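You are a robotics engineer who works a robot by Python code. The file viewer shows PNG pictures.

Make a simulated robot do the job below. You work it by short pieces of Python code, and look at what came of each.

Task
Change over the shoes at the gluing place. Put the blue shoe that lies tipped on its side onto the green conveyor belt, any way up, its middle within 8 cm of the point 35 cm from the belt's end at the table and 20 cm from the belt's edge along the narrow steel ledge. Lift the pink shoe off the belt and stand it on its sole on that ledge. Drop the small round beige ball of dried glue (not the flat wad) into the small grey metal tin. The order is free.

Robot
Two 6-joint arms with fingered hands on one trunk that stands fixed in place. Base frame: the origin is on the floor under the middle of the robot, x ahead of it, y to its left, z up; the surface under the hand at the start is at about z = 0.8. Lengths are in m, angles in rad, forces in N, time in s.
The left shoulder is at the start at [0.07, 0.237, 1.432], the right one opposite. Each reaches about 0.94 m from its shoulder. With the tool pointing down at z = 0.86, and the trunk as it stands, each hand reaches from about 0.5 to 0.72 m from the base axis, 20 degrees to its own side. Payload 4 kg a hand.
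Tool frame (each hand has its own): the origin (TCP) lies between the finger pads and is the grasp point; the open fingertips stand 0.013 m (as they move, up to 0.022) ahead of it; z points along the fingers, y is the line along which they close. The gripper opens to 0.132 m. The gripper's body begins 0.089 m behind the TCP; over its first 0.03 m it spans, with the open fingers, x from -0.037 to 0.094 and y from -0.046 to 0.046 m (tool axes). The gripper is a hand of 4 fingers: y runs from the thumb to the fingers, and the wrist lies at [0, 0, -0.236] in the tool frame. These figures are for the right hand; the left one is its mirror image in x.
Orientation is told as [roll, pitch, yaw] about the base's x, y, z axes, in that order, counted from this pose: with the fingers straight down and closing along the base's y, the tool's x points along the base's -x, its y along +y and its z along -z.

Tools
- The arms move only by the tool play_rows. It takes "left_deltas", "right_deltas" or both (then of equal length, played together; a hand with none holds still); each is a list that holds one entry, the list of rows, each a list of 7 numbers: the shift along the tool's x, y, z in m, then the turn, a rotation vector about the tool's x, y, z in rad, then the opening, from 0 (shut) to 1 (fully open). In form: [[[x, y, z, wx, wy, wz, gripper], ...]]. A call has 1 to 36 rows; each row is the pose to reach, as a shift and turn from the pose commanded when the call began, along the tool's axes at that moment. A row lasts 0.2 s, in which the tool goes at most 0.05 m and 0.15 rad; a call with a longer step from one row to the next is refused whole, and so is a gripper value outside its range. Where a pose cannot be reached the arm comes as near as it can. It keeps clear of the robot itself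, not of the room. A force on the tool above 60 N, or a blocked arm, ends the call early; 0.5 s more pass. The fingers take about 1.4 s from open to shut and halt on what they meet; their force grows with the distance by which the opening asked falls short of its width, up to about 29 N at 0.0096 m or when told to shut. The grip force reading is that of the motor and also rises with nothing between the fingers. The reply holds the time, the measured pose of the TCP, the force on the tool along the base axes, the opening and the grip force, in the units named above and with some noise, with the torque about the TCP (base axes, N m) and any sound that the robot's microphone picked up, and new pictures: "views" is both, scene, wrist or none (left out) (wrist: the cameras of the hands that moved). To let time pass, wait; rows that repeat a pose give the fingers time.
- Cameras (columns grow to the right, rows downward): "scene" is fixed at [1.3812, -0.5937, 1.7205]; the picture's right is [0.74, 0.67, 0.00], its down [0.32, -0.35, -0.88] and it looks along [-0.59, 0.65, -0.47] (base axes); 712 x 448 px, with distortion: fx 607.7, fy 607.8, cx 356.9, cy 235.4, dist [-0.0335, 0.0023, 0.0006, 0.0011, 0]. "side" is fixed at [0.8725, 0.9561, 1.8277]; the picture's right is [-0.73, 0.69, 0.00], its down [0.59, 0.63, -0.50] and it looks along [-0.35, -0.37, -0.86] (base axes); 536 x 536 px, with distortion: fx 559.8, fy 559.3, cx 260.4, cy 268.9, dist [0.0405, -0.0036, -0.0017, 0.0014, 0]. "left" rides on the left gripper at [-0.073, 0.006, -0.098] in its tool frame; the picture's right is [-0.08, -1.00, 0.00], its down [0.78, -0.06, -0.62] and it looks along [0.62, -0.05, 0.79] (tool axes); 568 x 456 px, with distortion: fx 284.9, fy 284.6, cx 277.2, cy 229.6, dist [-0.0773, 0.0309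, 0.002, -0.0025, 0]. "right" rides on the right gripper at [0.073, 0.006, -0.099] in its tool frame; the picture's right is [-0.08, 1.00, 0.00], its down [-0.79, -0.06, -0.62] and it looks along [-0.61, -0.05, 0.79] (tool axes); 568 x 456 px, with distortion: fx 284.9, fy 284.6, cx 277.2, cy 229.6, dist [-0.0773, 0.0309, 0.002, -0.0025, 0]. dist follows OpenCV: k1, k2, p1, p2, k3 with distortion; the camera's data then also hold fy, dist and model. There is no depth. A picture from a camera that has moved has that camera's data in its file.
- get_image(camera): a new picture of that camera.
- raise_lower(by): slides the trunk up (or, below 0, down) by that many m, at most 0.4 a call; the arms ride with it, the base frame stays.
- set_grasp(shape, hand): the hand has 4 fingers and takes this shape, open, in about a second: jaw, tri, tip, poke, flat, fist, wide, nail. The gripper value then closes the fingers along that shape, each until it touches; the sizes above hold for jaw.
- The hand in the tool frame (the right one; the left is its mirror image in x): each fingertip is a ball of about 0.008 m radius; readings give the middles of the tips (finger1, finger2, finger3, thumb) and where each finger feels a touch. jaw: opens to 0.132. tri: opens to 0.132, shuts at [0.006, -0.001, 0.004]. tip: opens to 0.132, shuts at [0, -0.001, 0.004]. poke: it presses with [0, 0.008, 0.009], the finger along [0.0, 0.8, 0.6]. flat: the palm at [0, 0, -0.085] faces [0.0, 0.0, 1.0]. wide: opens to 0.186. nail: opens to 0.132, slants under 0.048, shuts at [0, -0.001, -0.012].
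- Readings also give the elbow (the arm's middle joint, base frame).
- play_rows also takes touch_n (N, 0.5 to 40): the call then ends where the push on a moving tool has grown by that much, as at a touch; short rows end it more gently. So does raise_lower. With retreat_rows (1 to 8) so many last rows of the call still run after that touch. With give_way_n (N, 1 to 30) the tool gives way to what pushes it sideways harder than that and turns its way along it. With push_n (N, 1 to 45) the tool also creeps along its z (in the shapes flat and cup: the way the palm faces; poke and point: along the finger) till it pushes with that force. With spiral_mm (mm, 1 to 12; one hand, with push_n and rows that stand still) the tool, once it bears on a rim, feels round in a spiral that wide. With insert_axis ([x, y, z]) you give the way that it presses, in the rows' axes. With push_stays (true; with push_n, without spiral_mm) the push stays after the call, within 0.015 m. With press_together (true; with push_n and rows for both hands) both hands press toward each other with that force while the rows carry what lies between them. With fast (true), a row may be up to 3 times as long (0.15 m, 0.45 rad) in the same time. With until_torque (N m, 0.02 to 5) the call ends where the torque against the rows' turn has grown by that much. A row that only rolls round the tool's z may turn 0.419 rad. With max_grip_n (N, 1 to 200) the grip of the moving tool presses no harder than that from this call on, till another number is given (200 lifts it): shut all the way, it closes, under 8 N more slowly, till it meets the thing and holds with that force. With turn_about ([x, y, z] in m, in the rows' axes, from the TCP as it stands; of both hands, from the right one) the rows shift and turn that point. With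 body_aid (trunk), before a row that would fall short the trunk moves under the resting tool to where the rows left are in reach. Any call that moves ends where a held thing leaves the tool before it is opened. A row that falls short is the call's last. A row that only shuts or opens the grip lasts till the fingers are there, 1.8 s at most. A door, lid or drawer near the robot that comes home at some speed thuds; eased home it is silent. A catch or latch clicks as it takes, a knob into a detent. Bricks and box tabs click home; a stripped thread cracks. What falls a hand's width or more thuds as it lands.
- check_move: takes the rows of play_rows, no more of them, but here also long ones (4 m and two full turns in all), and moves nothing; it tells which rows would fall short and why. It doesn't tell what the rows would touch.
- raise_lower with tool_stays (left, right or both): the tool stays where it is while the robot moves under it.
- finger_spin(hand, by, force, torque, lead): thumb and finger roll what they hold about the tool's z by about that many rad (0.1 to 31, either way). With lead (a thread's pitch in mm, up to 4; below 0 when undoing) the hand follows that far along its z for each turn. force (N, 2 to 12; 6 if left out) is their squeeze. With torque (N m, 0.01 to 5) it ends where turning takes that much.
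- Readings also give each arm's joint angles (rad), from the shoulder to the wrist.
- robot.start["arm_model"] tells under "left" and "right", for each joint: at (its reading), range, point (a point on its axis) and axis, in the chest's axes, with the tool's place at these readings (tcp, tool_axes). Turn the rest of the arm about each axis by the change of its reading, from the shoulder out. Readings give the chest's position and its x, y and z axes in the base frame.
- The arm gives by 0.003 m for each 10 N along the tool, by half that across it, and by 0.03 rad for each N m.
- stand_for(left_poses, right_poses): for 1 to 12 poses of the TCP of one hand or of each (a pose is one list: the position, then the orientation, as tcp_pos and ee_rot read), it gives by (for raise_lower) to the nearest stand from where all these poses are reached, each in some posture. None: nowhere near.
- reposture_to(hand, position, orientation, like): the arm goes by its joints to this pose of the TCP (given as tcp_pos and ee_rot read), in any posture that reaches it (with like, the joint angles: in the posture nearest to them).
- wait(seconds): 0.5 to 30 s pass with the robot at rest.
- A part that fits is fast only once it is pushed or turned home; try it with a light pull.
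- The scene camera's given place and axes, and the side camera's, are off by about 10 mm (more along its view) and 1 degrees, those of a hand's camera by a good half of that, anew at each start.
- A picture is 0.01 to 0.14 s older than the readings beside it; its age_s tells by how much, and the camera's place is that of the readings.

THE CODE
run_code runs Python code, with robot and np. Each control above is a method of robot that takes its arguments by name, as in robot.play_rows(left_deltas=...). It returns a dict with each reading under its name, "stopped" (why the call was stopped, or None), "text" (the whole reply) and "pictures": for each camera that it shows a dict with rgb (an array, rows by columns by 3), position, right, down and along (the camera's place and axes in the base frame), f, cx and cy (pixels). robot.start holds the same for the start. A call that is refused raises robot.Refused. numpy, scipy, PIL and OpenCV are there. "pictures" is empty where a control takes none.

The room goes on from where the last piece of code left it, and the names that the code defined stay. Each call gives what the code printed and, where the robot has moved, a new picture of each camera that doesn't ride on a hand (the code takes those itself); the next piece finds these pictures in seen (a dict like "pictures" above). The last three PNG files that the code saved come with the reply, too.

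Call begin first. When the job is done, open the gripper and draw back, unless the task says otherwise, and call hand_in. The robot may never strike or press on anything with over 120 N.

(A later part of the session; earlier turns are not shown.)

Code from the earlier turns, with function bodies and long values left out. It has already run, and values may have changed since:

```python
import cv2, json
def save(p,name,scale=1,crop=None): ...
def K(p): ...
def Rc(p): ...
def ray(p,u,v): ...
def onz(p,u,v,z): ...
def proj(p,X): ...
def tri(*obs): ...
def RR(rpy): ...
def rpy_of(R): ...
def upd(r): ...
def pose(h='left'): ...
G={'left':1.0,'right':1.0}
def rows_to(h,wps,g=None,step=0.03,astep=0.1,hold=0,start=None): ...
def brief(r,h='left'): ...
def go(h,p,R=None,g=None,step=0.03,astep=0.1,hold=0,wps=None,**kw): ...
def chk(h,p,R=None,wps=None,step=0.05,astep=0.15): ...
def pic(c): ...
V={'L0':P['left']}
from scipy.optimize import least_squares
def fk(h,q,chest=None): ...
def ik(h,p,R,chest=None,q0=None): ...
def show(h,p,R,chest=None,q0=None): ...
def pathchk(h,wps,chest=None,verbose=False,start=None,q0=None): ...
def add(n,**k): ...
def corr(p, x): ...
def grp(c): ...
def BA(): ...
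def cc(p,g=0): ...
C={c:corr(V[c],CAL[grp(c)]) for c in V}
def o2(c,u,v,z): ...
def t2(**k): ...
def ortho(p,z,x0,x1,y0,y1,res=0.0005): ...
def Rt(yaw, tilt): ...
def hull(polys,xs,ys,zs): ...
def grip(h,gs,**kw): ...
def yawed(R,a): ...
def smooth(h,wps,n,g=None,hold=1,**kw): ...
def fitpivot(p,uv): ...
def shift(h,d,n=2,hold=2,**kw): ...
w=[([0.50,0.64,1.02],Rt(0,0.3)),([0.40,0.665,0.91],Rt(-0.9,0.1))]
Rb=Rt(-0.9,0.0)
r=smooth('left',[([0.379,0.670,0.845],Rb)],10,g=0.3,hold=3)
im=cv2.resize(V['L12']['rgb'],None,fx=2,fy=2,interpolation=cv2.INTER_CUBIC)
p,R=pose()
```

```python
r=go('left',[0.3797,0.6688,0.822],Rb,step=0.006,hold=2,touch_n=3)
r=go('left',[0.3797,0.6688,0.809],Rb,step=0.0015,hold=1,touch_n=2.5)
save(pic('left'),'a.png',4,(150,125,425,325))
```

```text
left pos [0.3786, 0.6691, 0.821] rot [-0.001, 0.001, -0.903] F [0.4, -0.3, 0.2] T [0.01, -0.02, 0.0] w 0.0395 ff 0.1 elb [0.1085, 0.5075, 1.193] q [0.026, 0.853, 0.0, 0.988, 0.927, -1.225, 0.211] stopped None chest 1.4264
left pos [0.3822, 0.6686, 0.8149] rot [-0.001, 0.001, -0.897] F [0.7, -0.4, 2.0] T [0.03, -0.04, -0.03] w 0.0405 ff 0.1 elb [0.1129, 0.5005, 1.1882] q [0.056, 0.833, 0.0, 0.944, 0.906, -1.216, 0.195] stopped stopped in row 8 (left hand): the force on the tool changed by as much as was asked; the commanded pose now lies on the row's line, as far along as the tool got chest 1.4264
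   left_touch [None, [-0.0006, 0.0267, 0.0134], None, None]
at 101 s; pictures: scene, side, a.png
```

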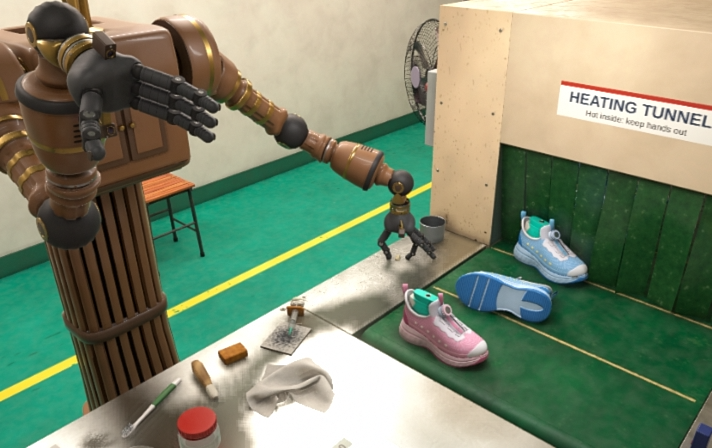

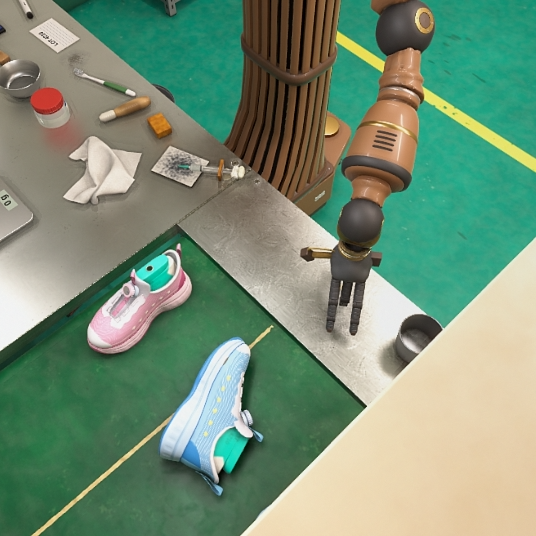

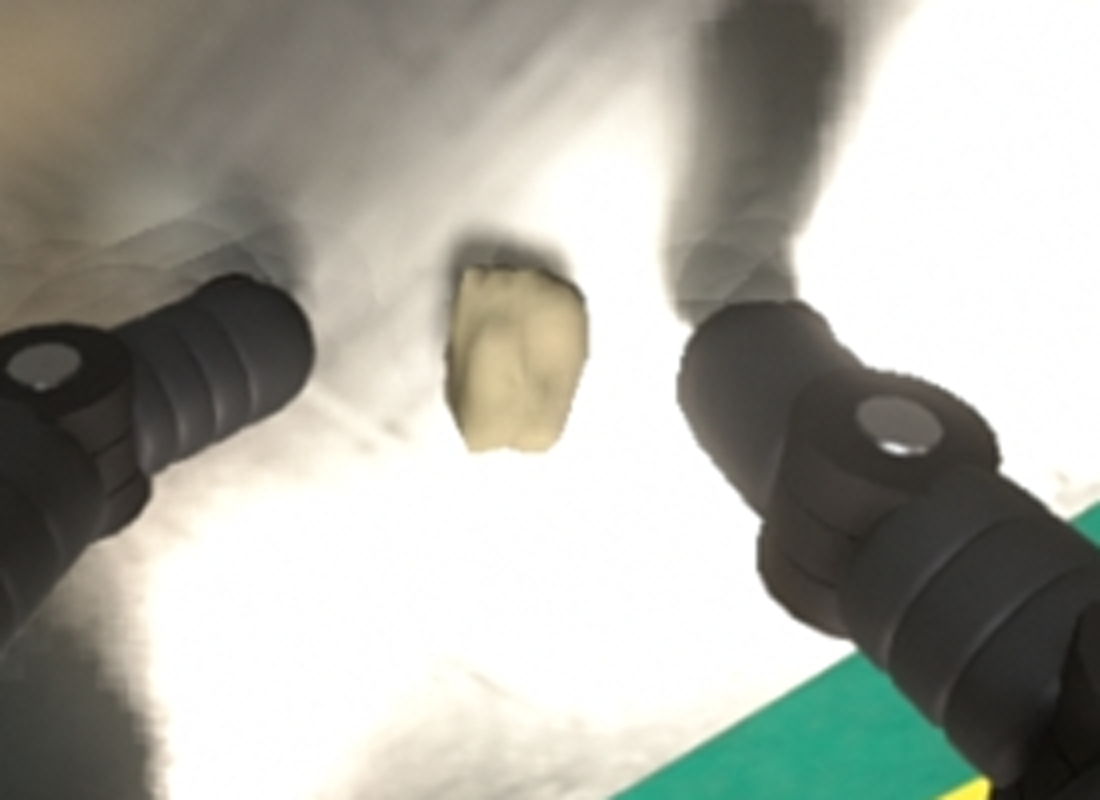

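```python
p,R=pose()
r=shift('left',-0.0015*R[:,1]+[0,0,0.001],n=1,hold=2);brief(r)
r=grip('left',[0.22,0.16,0.1,0,0],max_grip_n=7)
a=pic('left')
r=shift('left',[0,0,0.03],n=5,hold=2);brief(r)
b=pic('left')
save(np.hstack([a['rgb'][125:325,150:425],b['rgb'][125:325,150:425]]),'a.png',2.4)
save(pic('scene'),'b.png',8,(360,200,460,290))
```

```text
left pos [0.3786, 0.6694, 0.815] rot [-0.002, 0.001, -0.897] F [-0.1, 0.1, -0.3] T [-0.03, -0.01, -0.01] w 0.0395 ff 0.0 elb [0.1122, 0.502, 1.1888] q [0.045, 0.838, 0.0, 0.956, 0.913, -1.216, 0.202] stopped None chest 1.4264
left pos [0.3789, 0.6693, 0.8154] rot [-0.002, 0.001, -0.897] F [-0.7, 0.3, 1.7] T [0.01, -0.01, 0.01] w 0.009 ff 5.1 elb [0.1122, 0.502, 1.1888] q [0.045, 0.838, 0.0, 0.958, 0.913, -1.218, 0.202] stopped None chest 1.4264
   left_touch [None, [0.0004, 0.0027, 0.006], None, [0.0004, -0.0084, 0.0083]]
[[-0.0232, 0.0909, -0.0019], [0.0002, 0.0091, 0.0039], [0.0223, 0.0903, -0.0023], [0.0003, -0.0136, 0.003]]
left pos [0.3791, 0.6673, 0.8262] rot [-0.002, 0.001, -0.895] F [0.0, -0.5, 0.0] T [-0.02, 0.02, -0.02] w 0.0 ff 1.5 elb [0.1042, 0.5088, 1.1935] q [0.017, 0.86, 0.0, 1.009, 0.932, -1.234, 0.234] stopped stopped in row 4 (left hand): the held thing left the tool; the commanded pose is now the measured one chest 1.4264
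at 106 s; pictures: scene, side, a.png, b.png
```

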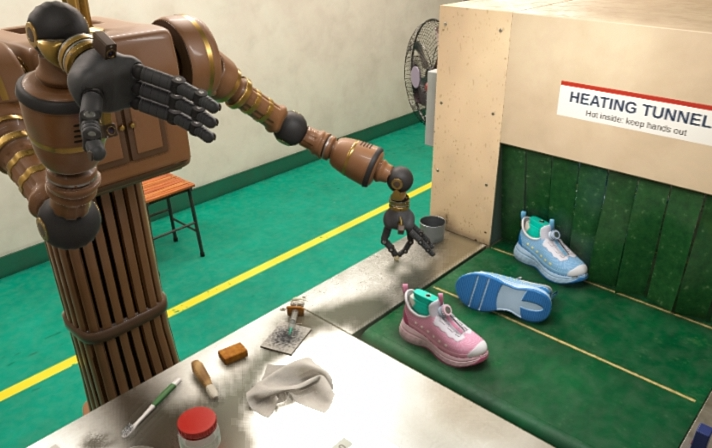

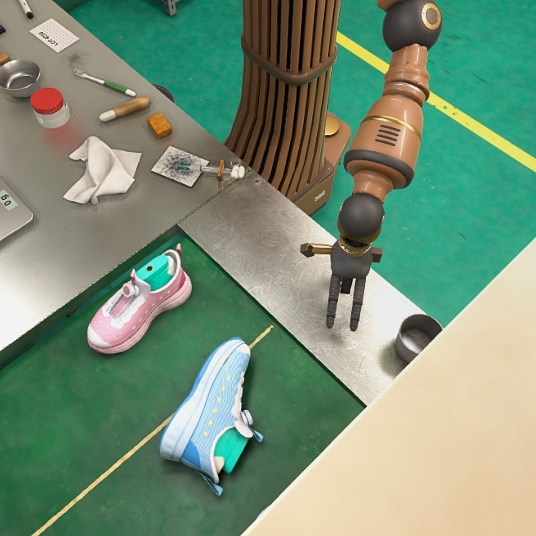

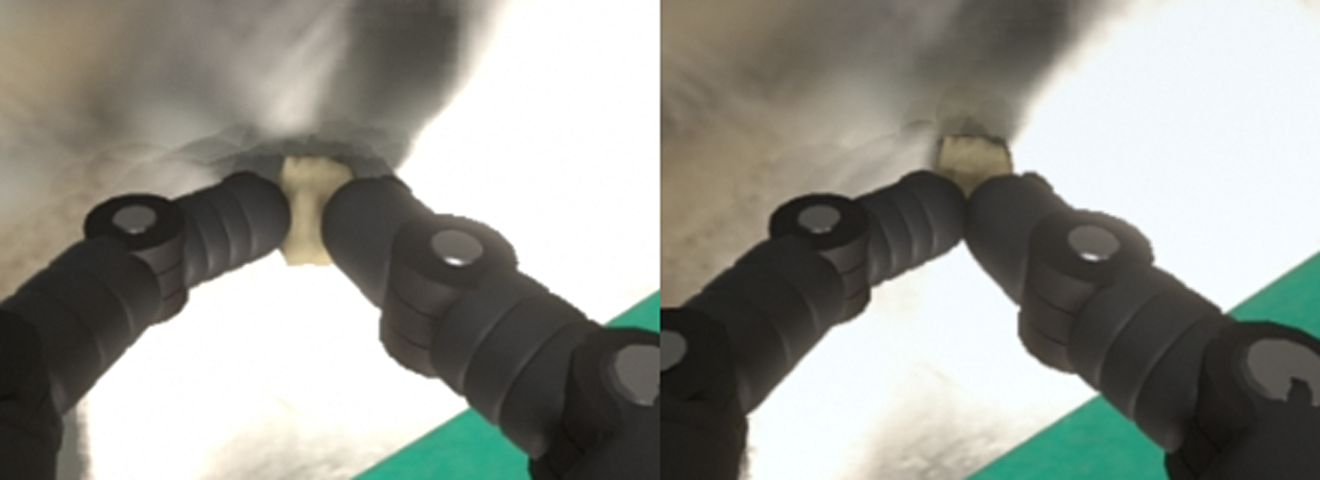

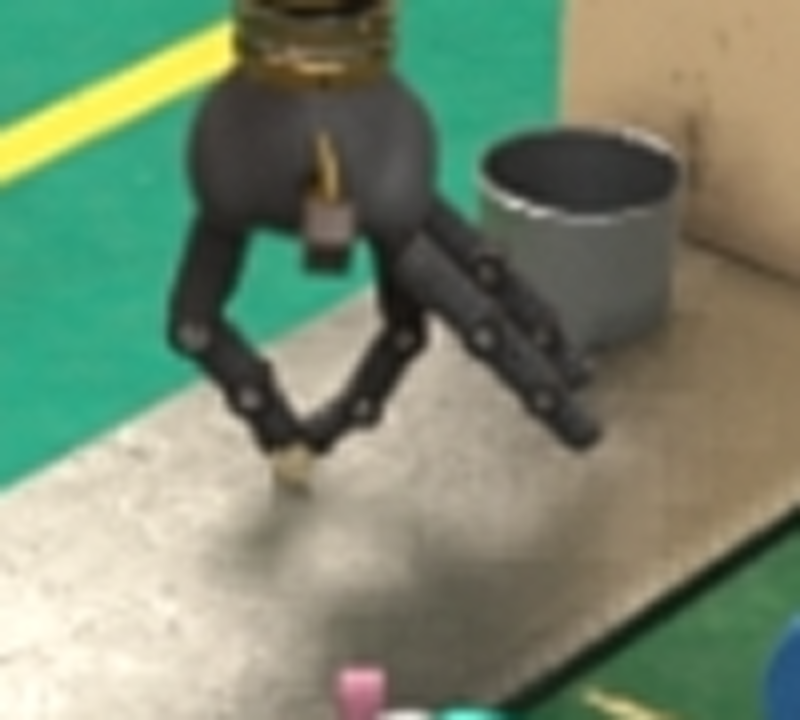

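```python
r=go('left',[0.379,0.669,0.85],Rb,step=0.008,hold=1)
r=upd(robot.set_grasp(shape='nail',hand='left'));G['left']=1.0
r=grip('left',[0.5,0.24,0.24])
V['L13']=pic('left');C['L13']=cc(V['L13'])
im=cv2.resize(V['L13']['rgb'],None,fx=2,fy=2,interpolation=cv2.INTER_CUBIC)
p,R=pose()
for t in [r['left_fingertips'][1],r['left_fingertips'][3],[0,-0.001,p[2]-0.808]]:
    u=proj(C['L13'],p+R@t)[0]*2+.5;cv2.circle(im,tuple(int(x) for x in u),4,(255,0,0),1)
save(im,'a.png',2,(300,250,850,650))
save(pic('scene'),'b.png',8,(360,200,460,290))
```

```text
left pos [0.3797, 0.6712, 0.8497] rot [-0.002, 0.001, -0.897] F [0.2, 0.4, -0.5] T [-0.01, 0.0, -0.02] w 0.0 ff 6.6 elb [0.0938, 0.5222, 1.2094] q [-0.024, 0.916, 0.0, 1.084, 0.983, -1.26, 0.276] stopped None chest 1.4264
left pos [0.3796, 0.6711, 0.8496] rot [-0.002, 0.001, -0.897] F [0.3, 0.7, -0.6] T [-0.03, -0.04, 0.02] w 0.0334 ff 0.0 elb [0.0938, 0.5222, 1.2094] q [-0.024, 0.916, 0.0, 1.084, 0.983, -1.26, 0.276] stopped None chest 1.4264
[[-0.0229, 0.1021, -0.0117], [-0.0001, 0.023, -0.0109], [0.0228, 0.1036, -0.0123], [-0.0001, -0.0267, -0.012]]
at 112 s; pictures: scene, side, a.png, b.png
```

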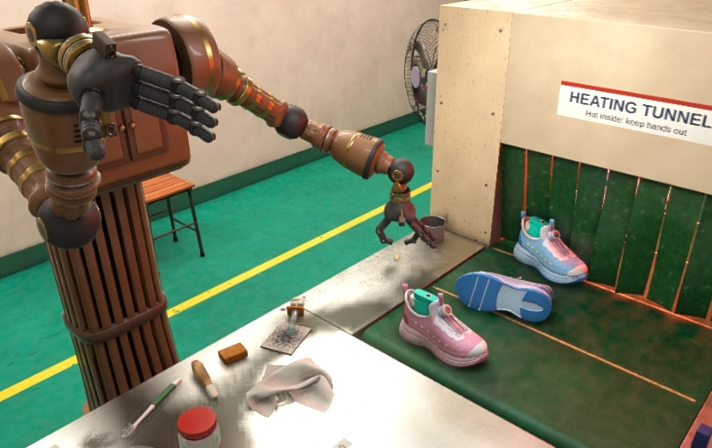

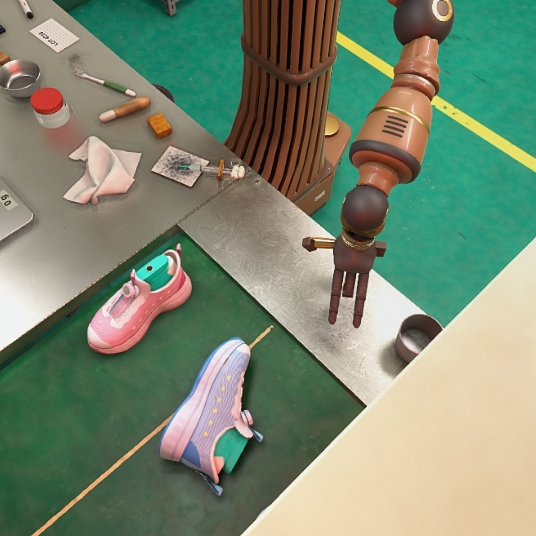

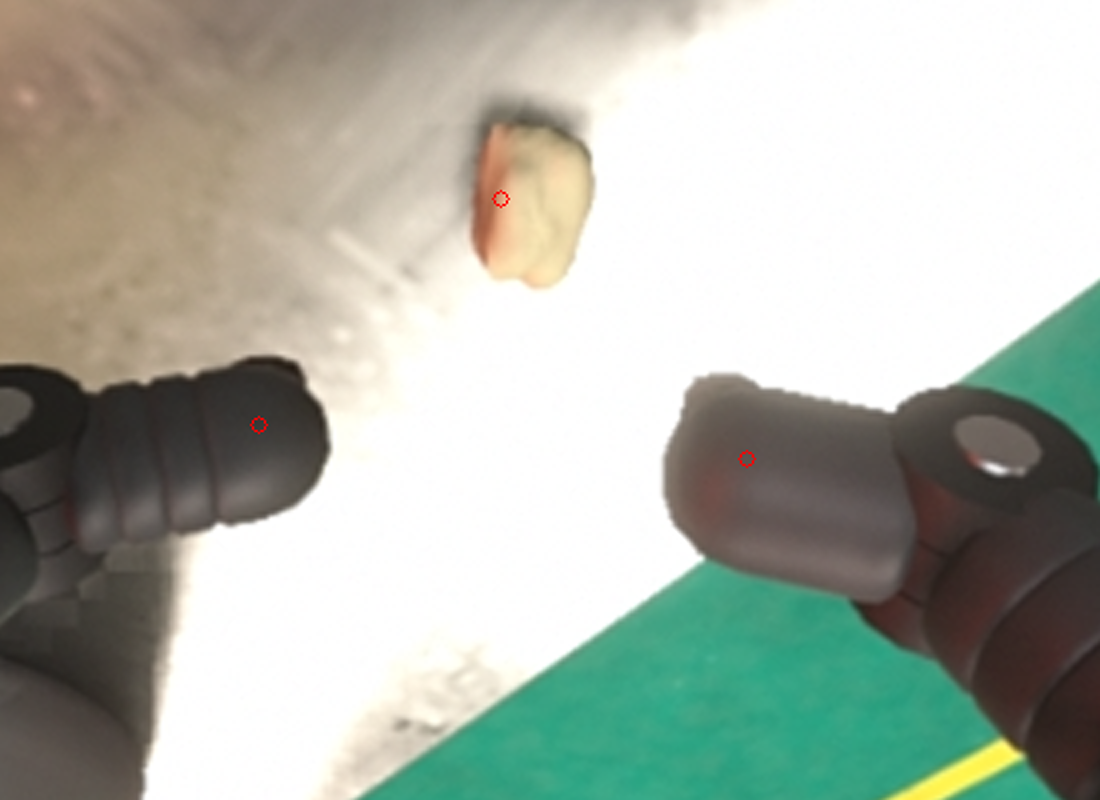

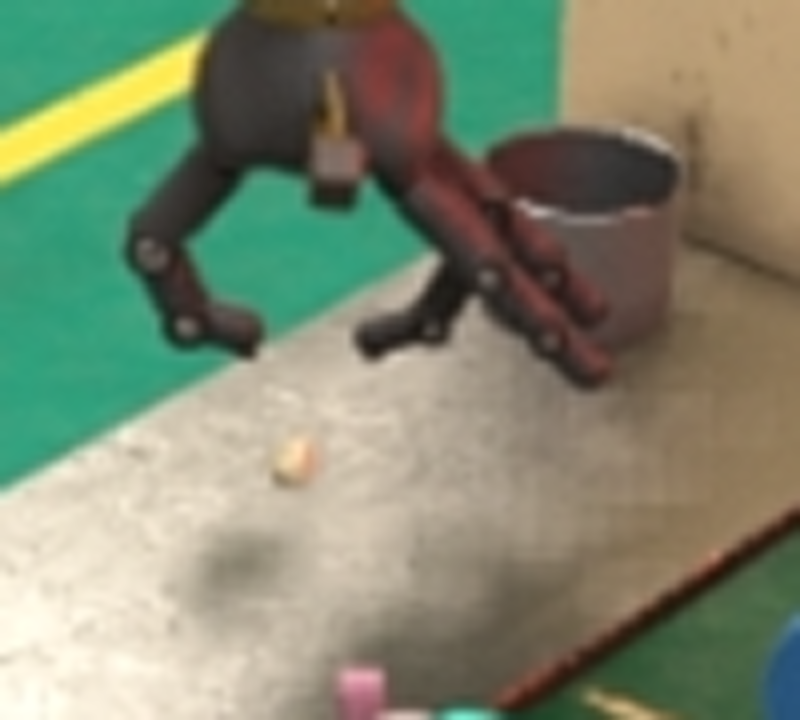

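```python
b=o2('L13',300+533/2,250+205/2-4,0.808);print(b)
tg=b+0.0018*Rb[:,1]
r=go('left',[tg[0],tg[1],0.812],Rb,step=0.007,hold=2,touch_n=3)
p,R=pose(); 
r=go('left',[p[0]+0.6*(tg[0]-p[0]),p[1]+0.6*(tg[1]-p[1]),0.792],Rb,step=0.002,hold=1,touch_n=2.5)
print(r['left_fingertips'])
save(pic('left'),'a.png',4,(150,125,425,325));save(pic('scene'),'b.png',8,(360,200,460,290))
```

```text
[0.3756 0.6672 0.808 ]
left pos [0.3775, 0.6684, 0.8105] rot [0.004, 0.001, -0.901] F [1.0, -0.4, -0.5] T [0.02, 0.0, 0.0] w 0.0335 ff 0.0 elb [0.111, 0.5024, 1.1858] q [0.035, 0.834, 0.0, 0.962, 0.913, -1.204, 0.201] stopped None chest 1.4267
left pos [0.3785, 0.667, 0.7975] rot [0.004, 0.001, -0.901] F [0.8, 1.0, 1.2] T [-0.01, 0.03, 0.01] w 0.0322 ff 0.1 elb [0.1147, 0.4949, 1.1786] q [0.07, 0.805, 0.0, 0.897, 0.887, -1.18, 0.164] stopped stopped in row 10 (left hand): the force on the tool changed by as much as was asked; the commanded pose now lies on the row's line, as far along as the tool got chest 1.4267
   left_touch [None, [-0.0006, 0.019, -0.0028], None, [-0.0005, -0.0262, -0.0023]]
[[-0.0229, 0.1021, -0.0117], [-0.0001, 0.023, -0.0109], [0.0228, 0.1036, -0.0123], [-0.0002, -0.026, -0.0134]]
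at 116 s; pictures: scene, side, a.png, b.png
```

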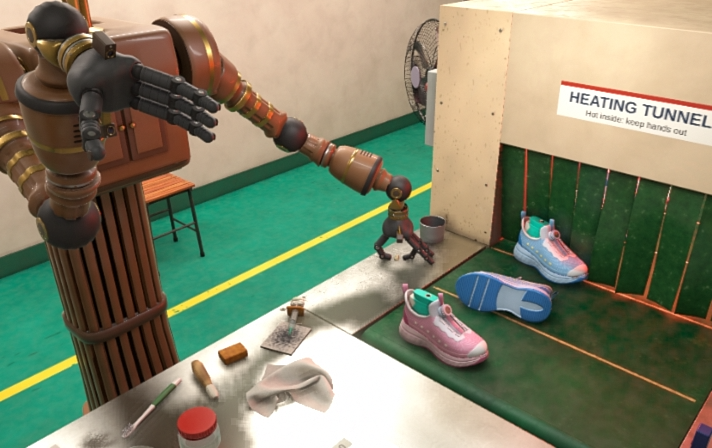

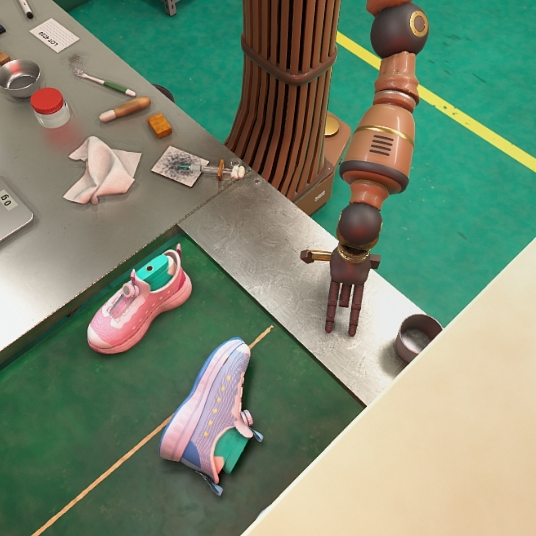

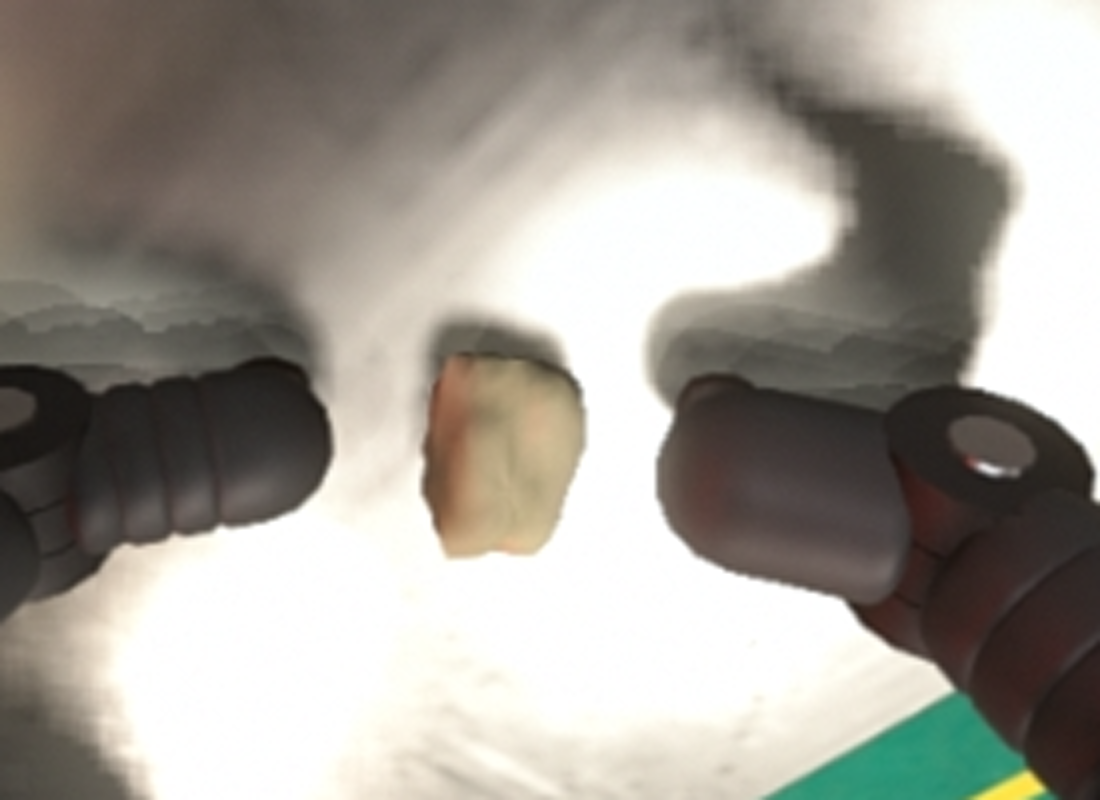

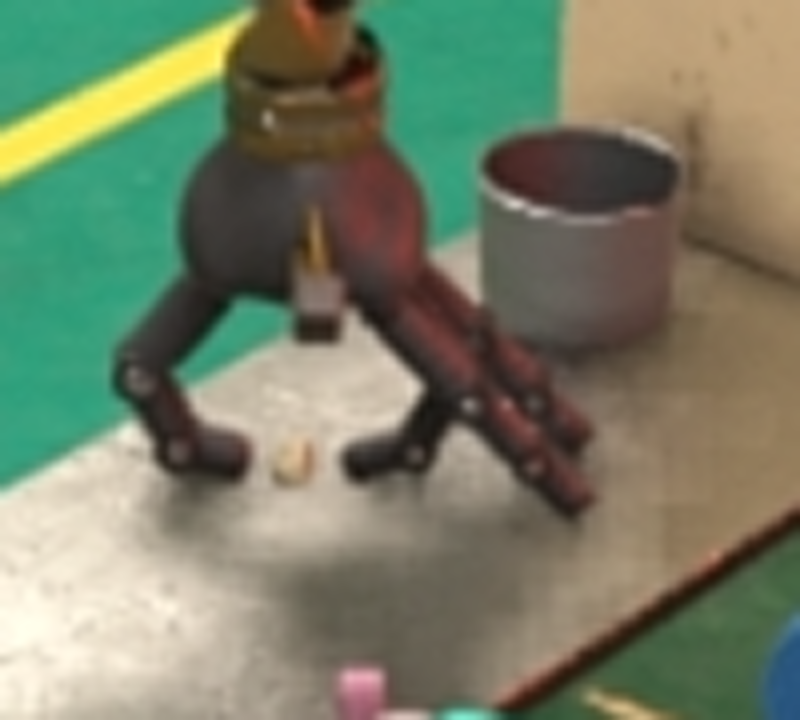

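```python
r=upd(robot.play_rows(left_deltas=[[[0,0,0,0,0,0,0.24]]*3],push_n=3));brief(r)
r=grip('left',[0,0],max_grip_n=5,push_n=3)
save(pic('left'),'a.png',4,(150,125,425,325));save(pic('scene'),'b.png',8,(360,200,460,290))
```

```text
left pos [0.3771, 0.6674, 0.797] rot [0.005, 0.001, -0.901] F [0.4, -0.2, 2.5] T [0.0, 0.01, 0.02] w 0.0316 ff 0.0 elb [0.1147, 0.4949, 1.1786] q [0.072, 0.803, 0.0, 0.892, 0.887, -1.178, 0.161] stopped None chest 1.4264
   left_touch [None, [-0.0002, 0.0188, -0.0029], None, [0.0004, -0.0249, -0.003]]
left pos [0.3766, 0.6675, 0.7969] rot [0.002, 0.001, -0.901] F [0.1, 0.4, 0.9] T [0.0, 0.04, -0.02] w 0.016 ff 0.1 elb [0.1147, 0.4949, 1.1786] q [0.07, 0.805, 0.0, 0.894, 0.887, -1.18, 0.162] stopped None chest 1.4264
   left_touch [None, None, None, [-0.0002, -0.0185, -0.0032]]
[[-0.0229, 0.1021, -0.0117], [0.0003, 0.0142, -0.0113], [0.0228, 0.1036, -0.0123], [-0.0001, -0.0192, -0.0121]]
at 118 s; pictures: scene, side, a.png, b.png
```

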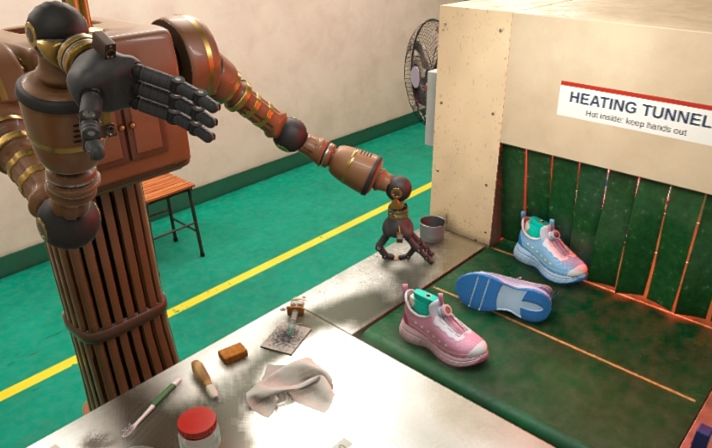

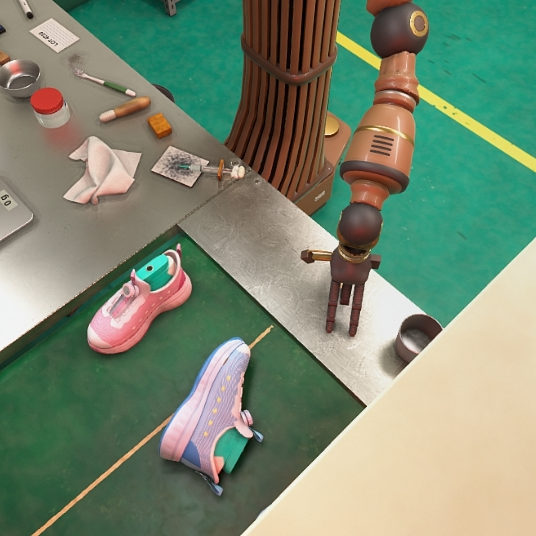

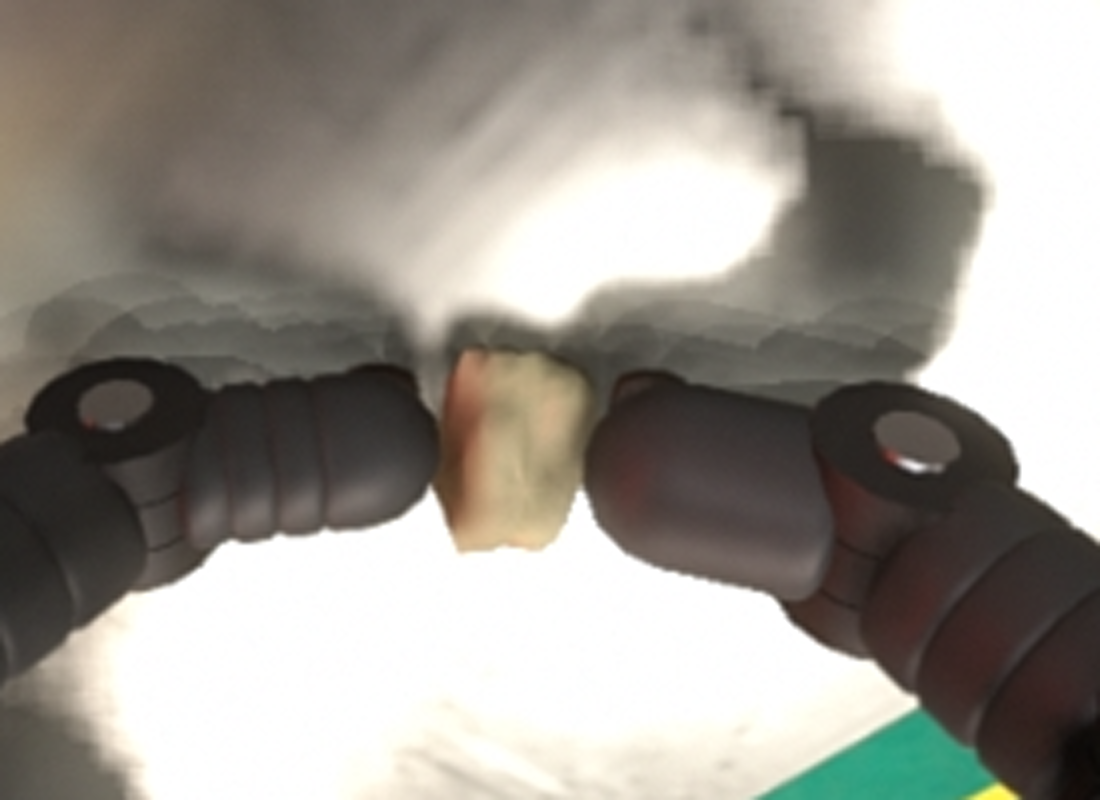

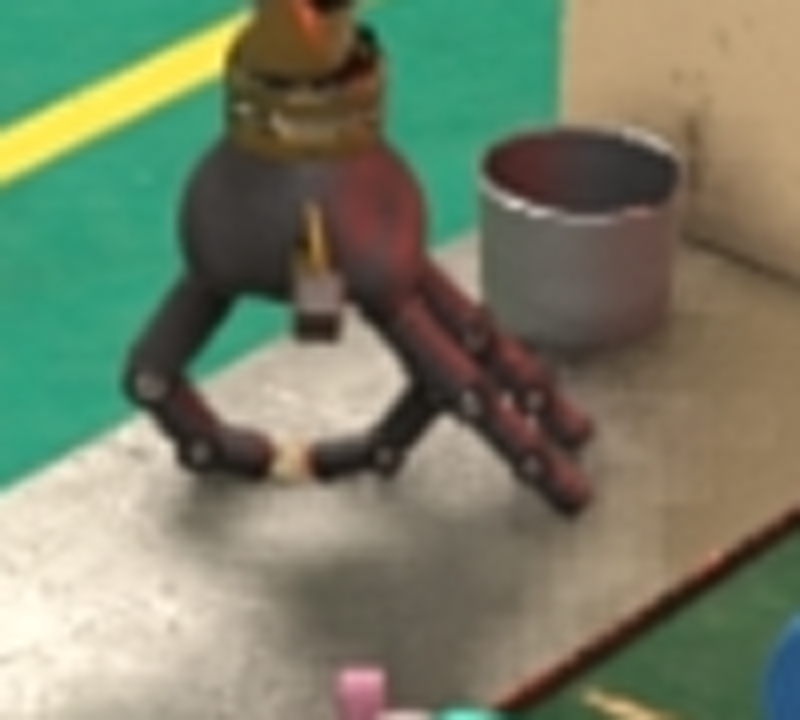

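```python
r=grip('left',[0,0,0,0,0],max_grip_n=5,push_n=3)
save(pic('left'),'a.png',4,(150,125,425,325))
```

```text
left pos [0.3783, 0.6685, 0.7982] rot [0.018, 0.0, -0.903] F [2.5, 1.1, 6.3] T [0.35, -0.41, 0.0] w 0.0062 ff 4.5 elb [0.1157, 0.4974, 1.1839] q [0.058, 0.81, 0.0, 0.911, 0.892, -1.168, 0.171] stopped None chest 1.4264
   left_touch [[-0.0231, 0.0942, 0.0011], [-0.0006, 0.0025, -0.009], [0.0234, 0.0936, 0.0015], [0.0001, -0.0101, -0.0075]]
[[-0.0234, 0.0936, -0.0046], [-0.0001, 0.0092, -0.0111], [0.0232, 0.0942, -0.005], [0.0001, -0.0157, -0.012]]
at 120 s; pictures: scene, side, a.png
```

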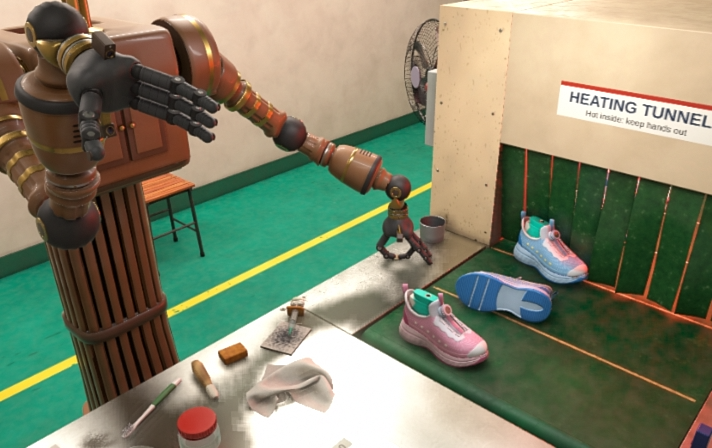

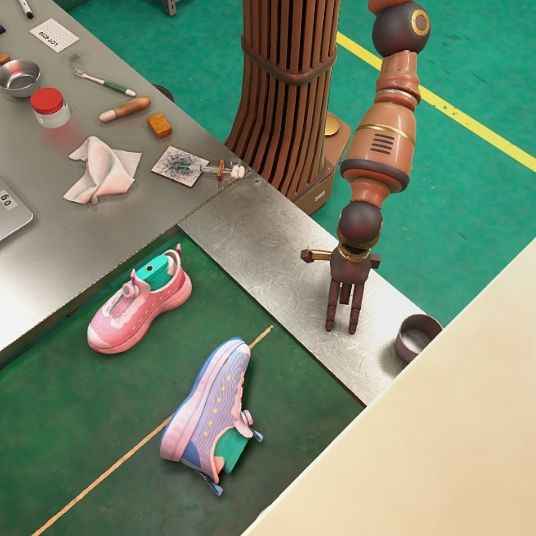

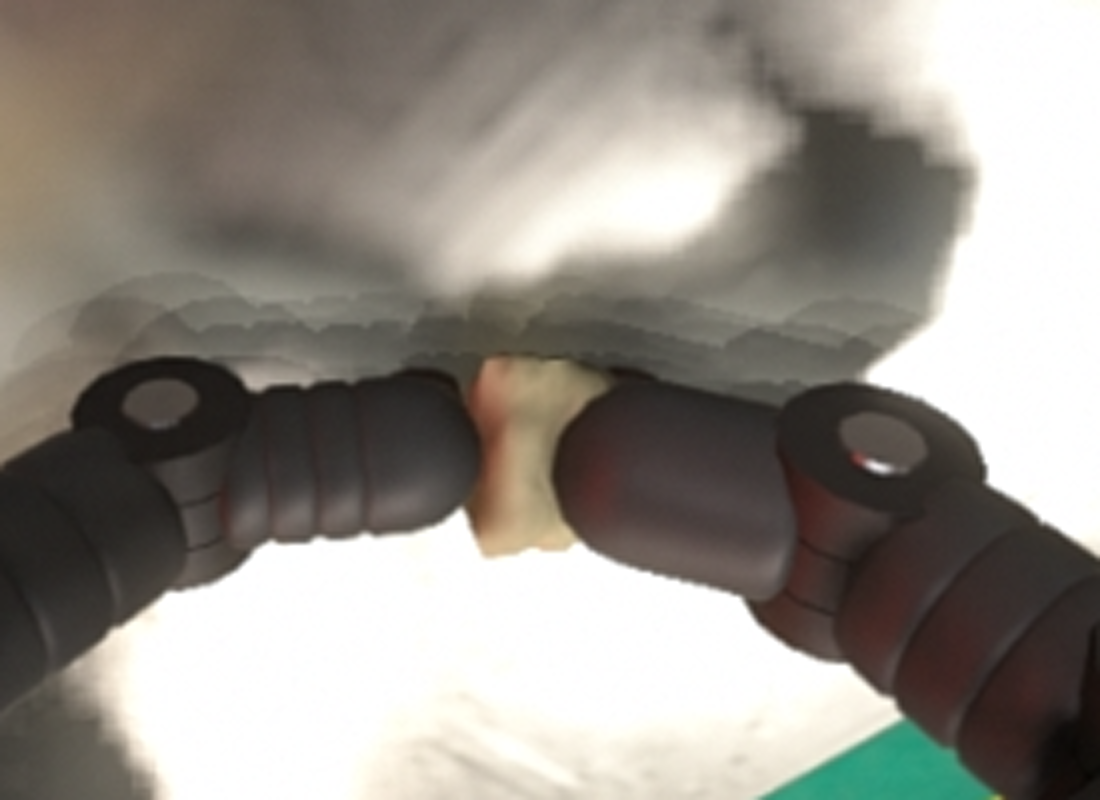

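```python
r=shift('left',[0,0,0.02],n=3,hold=3);brief(r);print(r['left_fingertips'])
save(pic('left'),'a.png',4,(150,125,425,325));save(pic('scene'),'b.png',8,(360,200,460,290))
```

```text
left pos [0.3784, 0.6685, 0.8175] rot [-0.001, 0.0, -0.902] F [0.4, 0.0, -0.8] T [-0.04, 0.01, 0.0] w 0.0056 ff 5.3 elb [0.1076, 0.5072, 1.1893] q [0.028, 0.846, 0.0, 0.977, 0.923, -1.216, 0.208] stopped None chest 1.4258
   left_touch [None, [0.0, 0.0031, -0.0091], None, [0.0, -0.0104, -0.0073]]
[[-0.0233, 0.0836, 0.0015], [-0.0002, 0.0084, -0.0106], [0.0234, 0.0839, 0.0014], [0.0001, -0.0157, -0.012]]
at 121 s; pictures: scene, side, a.png, b.png
```

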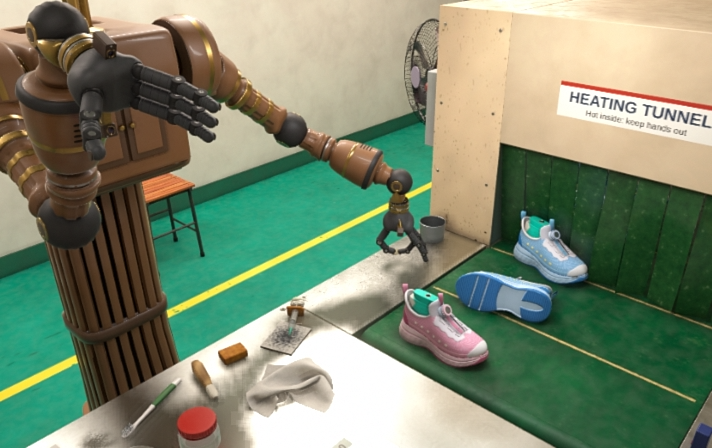

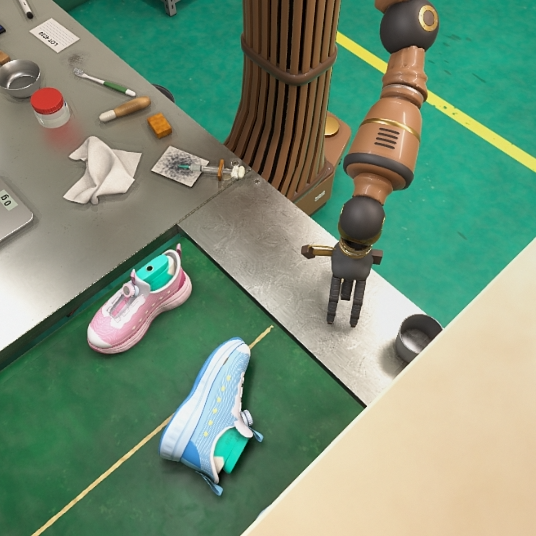

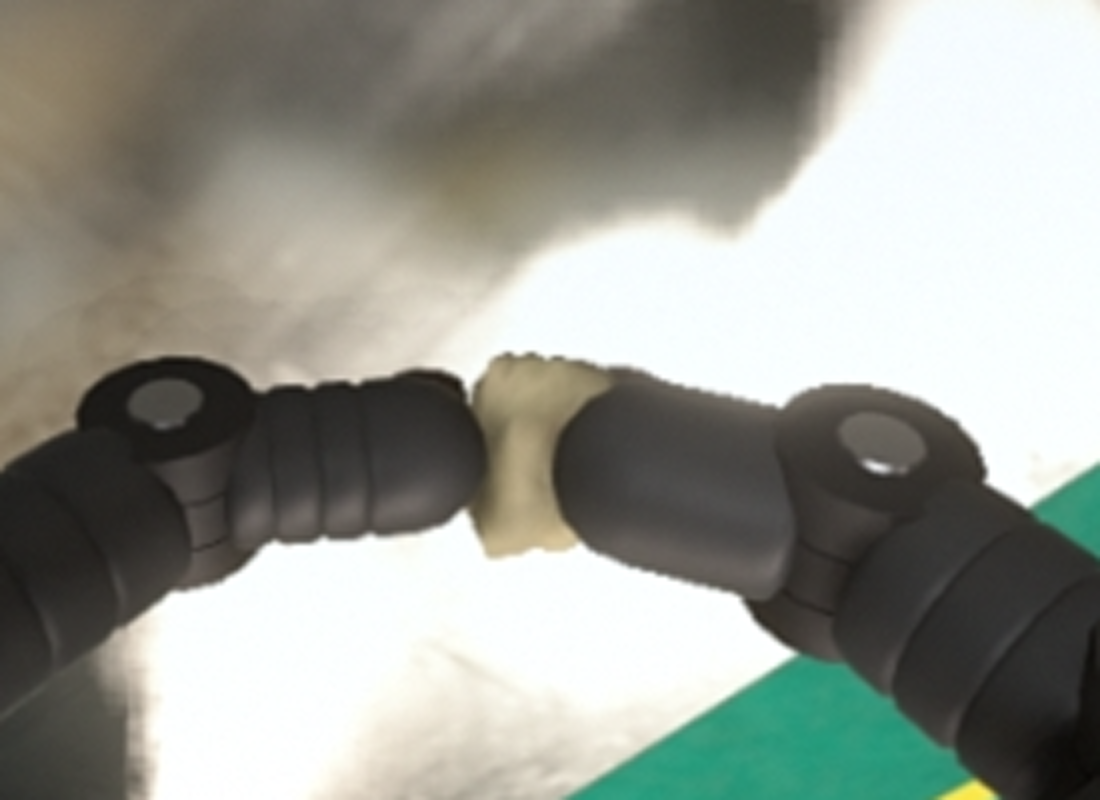

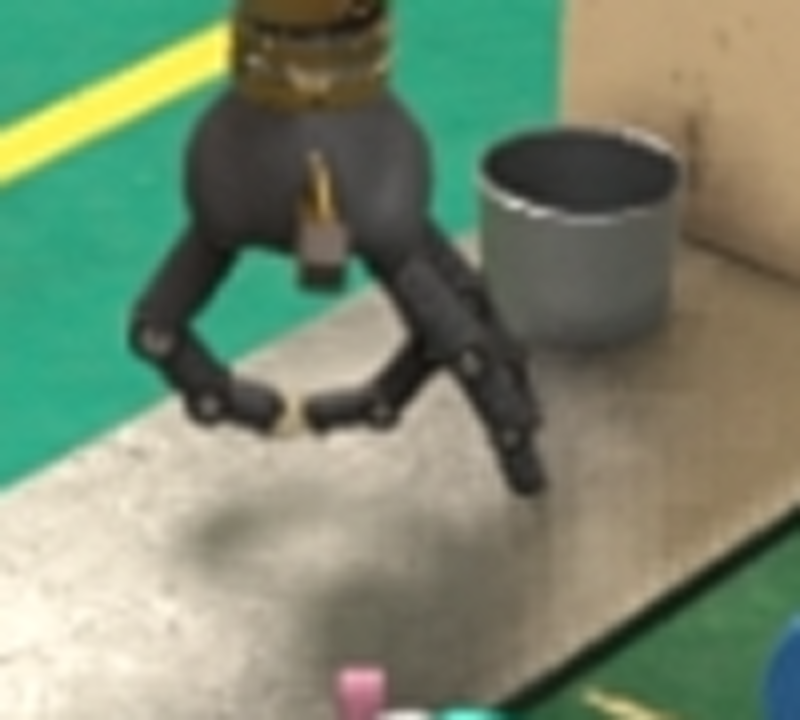

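```python
Rtin=Rt(-1.45,-0.3)
w=[([0.385,0.68,0.895],Rb),([0.385,0.76,0.90],Rt(-1.3,-0.15)),([0.376,0.845,0.895],Rtin)]
pathchk('left',w+[([0.376,0.845,0.875],Rtin)])
r=chk('left',None,wps=w)
if 'every row' in r['text']:
    r=smooth('left',w,20,hold=2);print(r['left_fingertips'])
V['L14']=pic('left');C['L14']=cc(V['L14']);save(V['L14'],'a.png',2);save(pic('scene'),'b.png',6,(360,150,500,280))
```

```text
[0.385 0.68  0.895] q [-0.06  1.02  0.    1.17  1.07 -1.3   0.32] worst 0.0000 minmargin 0.70 elbow [0.089 0.541 1.236] wrist [0.385 0.68  1.131]
  [0.385 0.76  0.9  ] q [ 0.14  0.97  0.    0.91  0.85 -1.3  -0.24] worst 0.0000 minmargin 0.69 elbow [0.128 0.533 1.23 ] wrist [0.394 0.726 1.134]
  [0.376 0.845 0.895] q [ 0.43  0.92  0.    0.48  0.61 -1.08 -0.62] worst 0.0000 minmargin 0.44 elbow [0.188 0.522 1.242] wrist [0.384 0.776 1.121]
  [0.376 0.845 0.875] q [ 0.63  0.88  0.    0.18  0.5  -0.94 -0.73] worst 0.0011 minmargin 0.14 elbow [0.23  0.512 1.26 ] wrist [0.384 0.775 1.101]
every row is in reach
left fingertips at the last pose, as now bent (base frame): [[0.461, 0.832, 0.886], [0.383, 0.841, 0.904], [0.456, 0.876, 0.9], [0.36, 0.838, 0.905]]
left pos [0.3736, 0.8435, 0.8941] rot [0.0, 0.301, -1.45] F [0.1, -0.2, -0.4] T [0.0, 0.0, 0.02] w 0.0048 ff 4.8 elb [0.18, 0.5237, 1.2375] q [0.394, 0.927, 0.0, 0.51, 0.627, -1.086, -0.599] stopped None chest 1.4258
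   left_touch [None, [0.0006, 0.0035, -0.0086], None, [-0.0001, -0.0105, -0.0061]]
[[-0.023, 0.0833, 0.0019], [-0.0002, 0.0084, -0.0106], [0.0231, 0.0835, 0.0019], [0.0001, -0.0157, -0.012]]
at 126 s; pictures: scene, side, a.png, b.png
```

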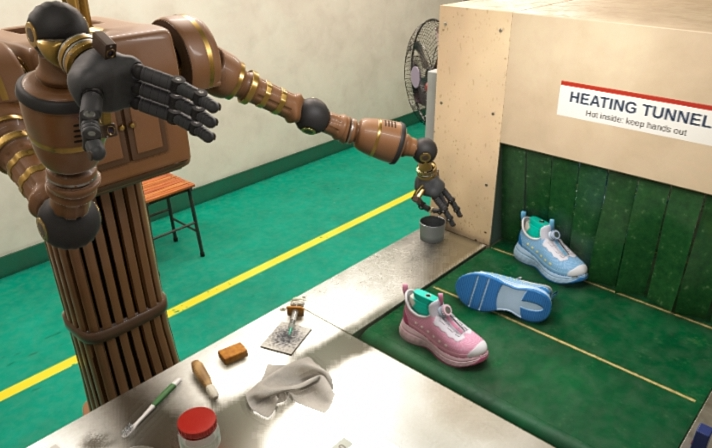

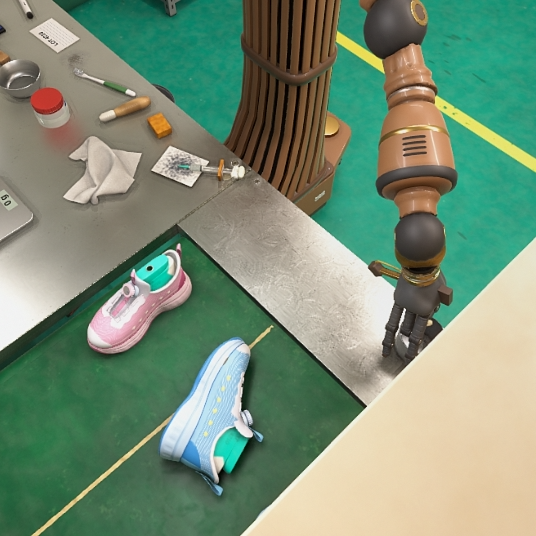

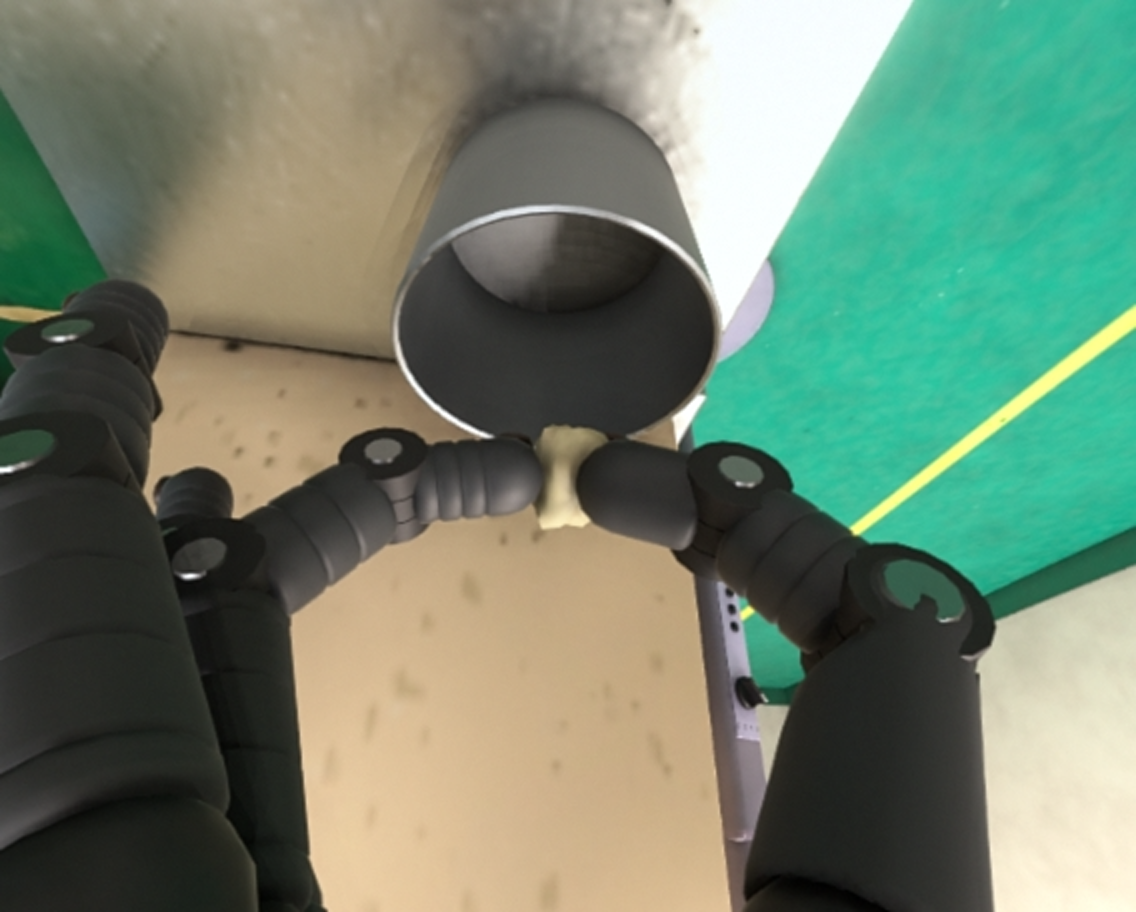

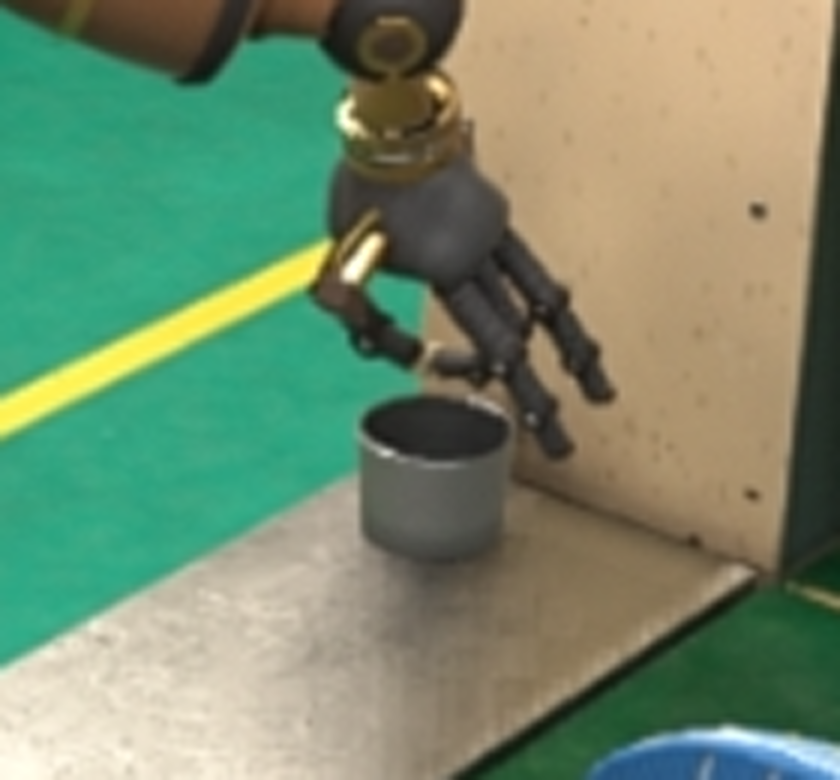

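```python
rim=np.array([o2('L14',u,v,0.862) for u,v in [(395,330),(420,262),(480,221),(555,208),(630,221),(690,265),(718,330),(690,398),(440,408),(490,435),(630,434)]])
s=least_squares(lambda x:np.linalg.norm(rim[:,:2]-x[:2],axis=1)-x[2],[0.37,0.84,0.04]);print(s.x,s.fun)
p,R=pose();print('ball',p+R@[0,-0.004,-0.008])
r=upd(robot.raise_lower(by=-0.02,touch_n=3));brief(r)
p,R=pose();bl=p+R@[0,-0.004,-0.008]
r=shift('left',[s.x[0]-bl[0],s.x[1]-bl[1],-0.003],n=2,hold=2);brief(r)
save(pic('left'),'a.png',1.5);save(pic('scene'),'b.png',6,(360,150,500,280))
```

```text
[0.3703 0.8496 0.0406] [ 0.     -0.0001  0.     -0.      0.0003 -0.0004 -0.      0.0003 -0.
  0.0001 -0.0002]
ball [0.3699 0.8407 0.9017]
left pos [0.375, 0.8445, 0.8722] rot [0.0, 0.301, -1.45] F [-1.2, 0.6, 0.1] T [-0.02, -0.01, 0.01] w 0.0048 ff 5.7 elb [0.1834, 0.5231, 1.2237] q [0.405, 0.923, 0.0, 0.494, 0.62, -1.08, -0.606] stopped None chest 1.4084
   left_touch [None, [0.0, 0.0034, -0.0086], None, [0.0006, -0.0102, -0.0073]]
left pos [0.3727, 0.8521, 0.8712] rot [0.0, 0.301, -1.448] F [-0.4, 0.3, -0.5] T [0.03, 0.01, 0.02] w 0.0048 ff 5.1 elb [0.203, 0.518, 1.2297] q [0.51, 0.913, 0.0, 0.353, 0.576, -1.028, -0.677] stopped None chest 1.4061
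   left_touch [None, [0.0002, 0.0034, -0.0096], None, [-0.0002, -0.0098, -0.0066]]
at 129 s; pictures: scene, side, a.png, b.png
```

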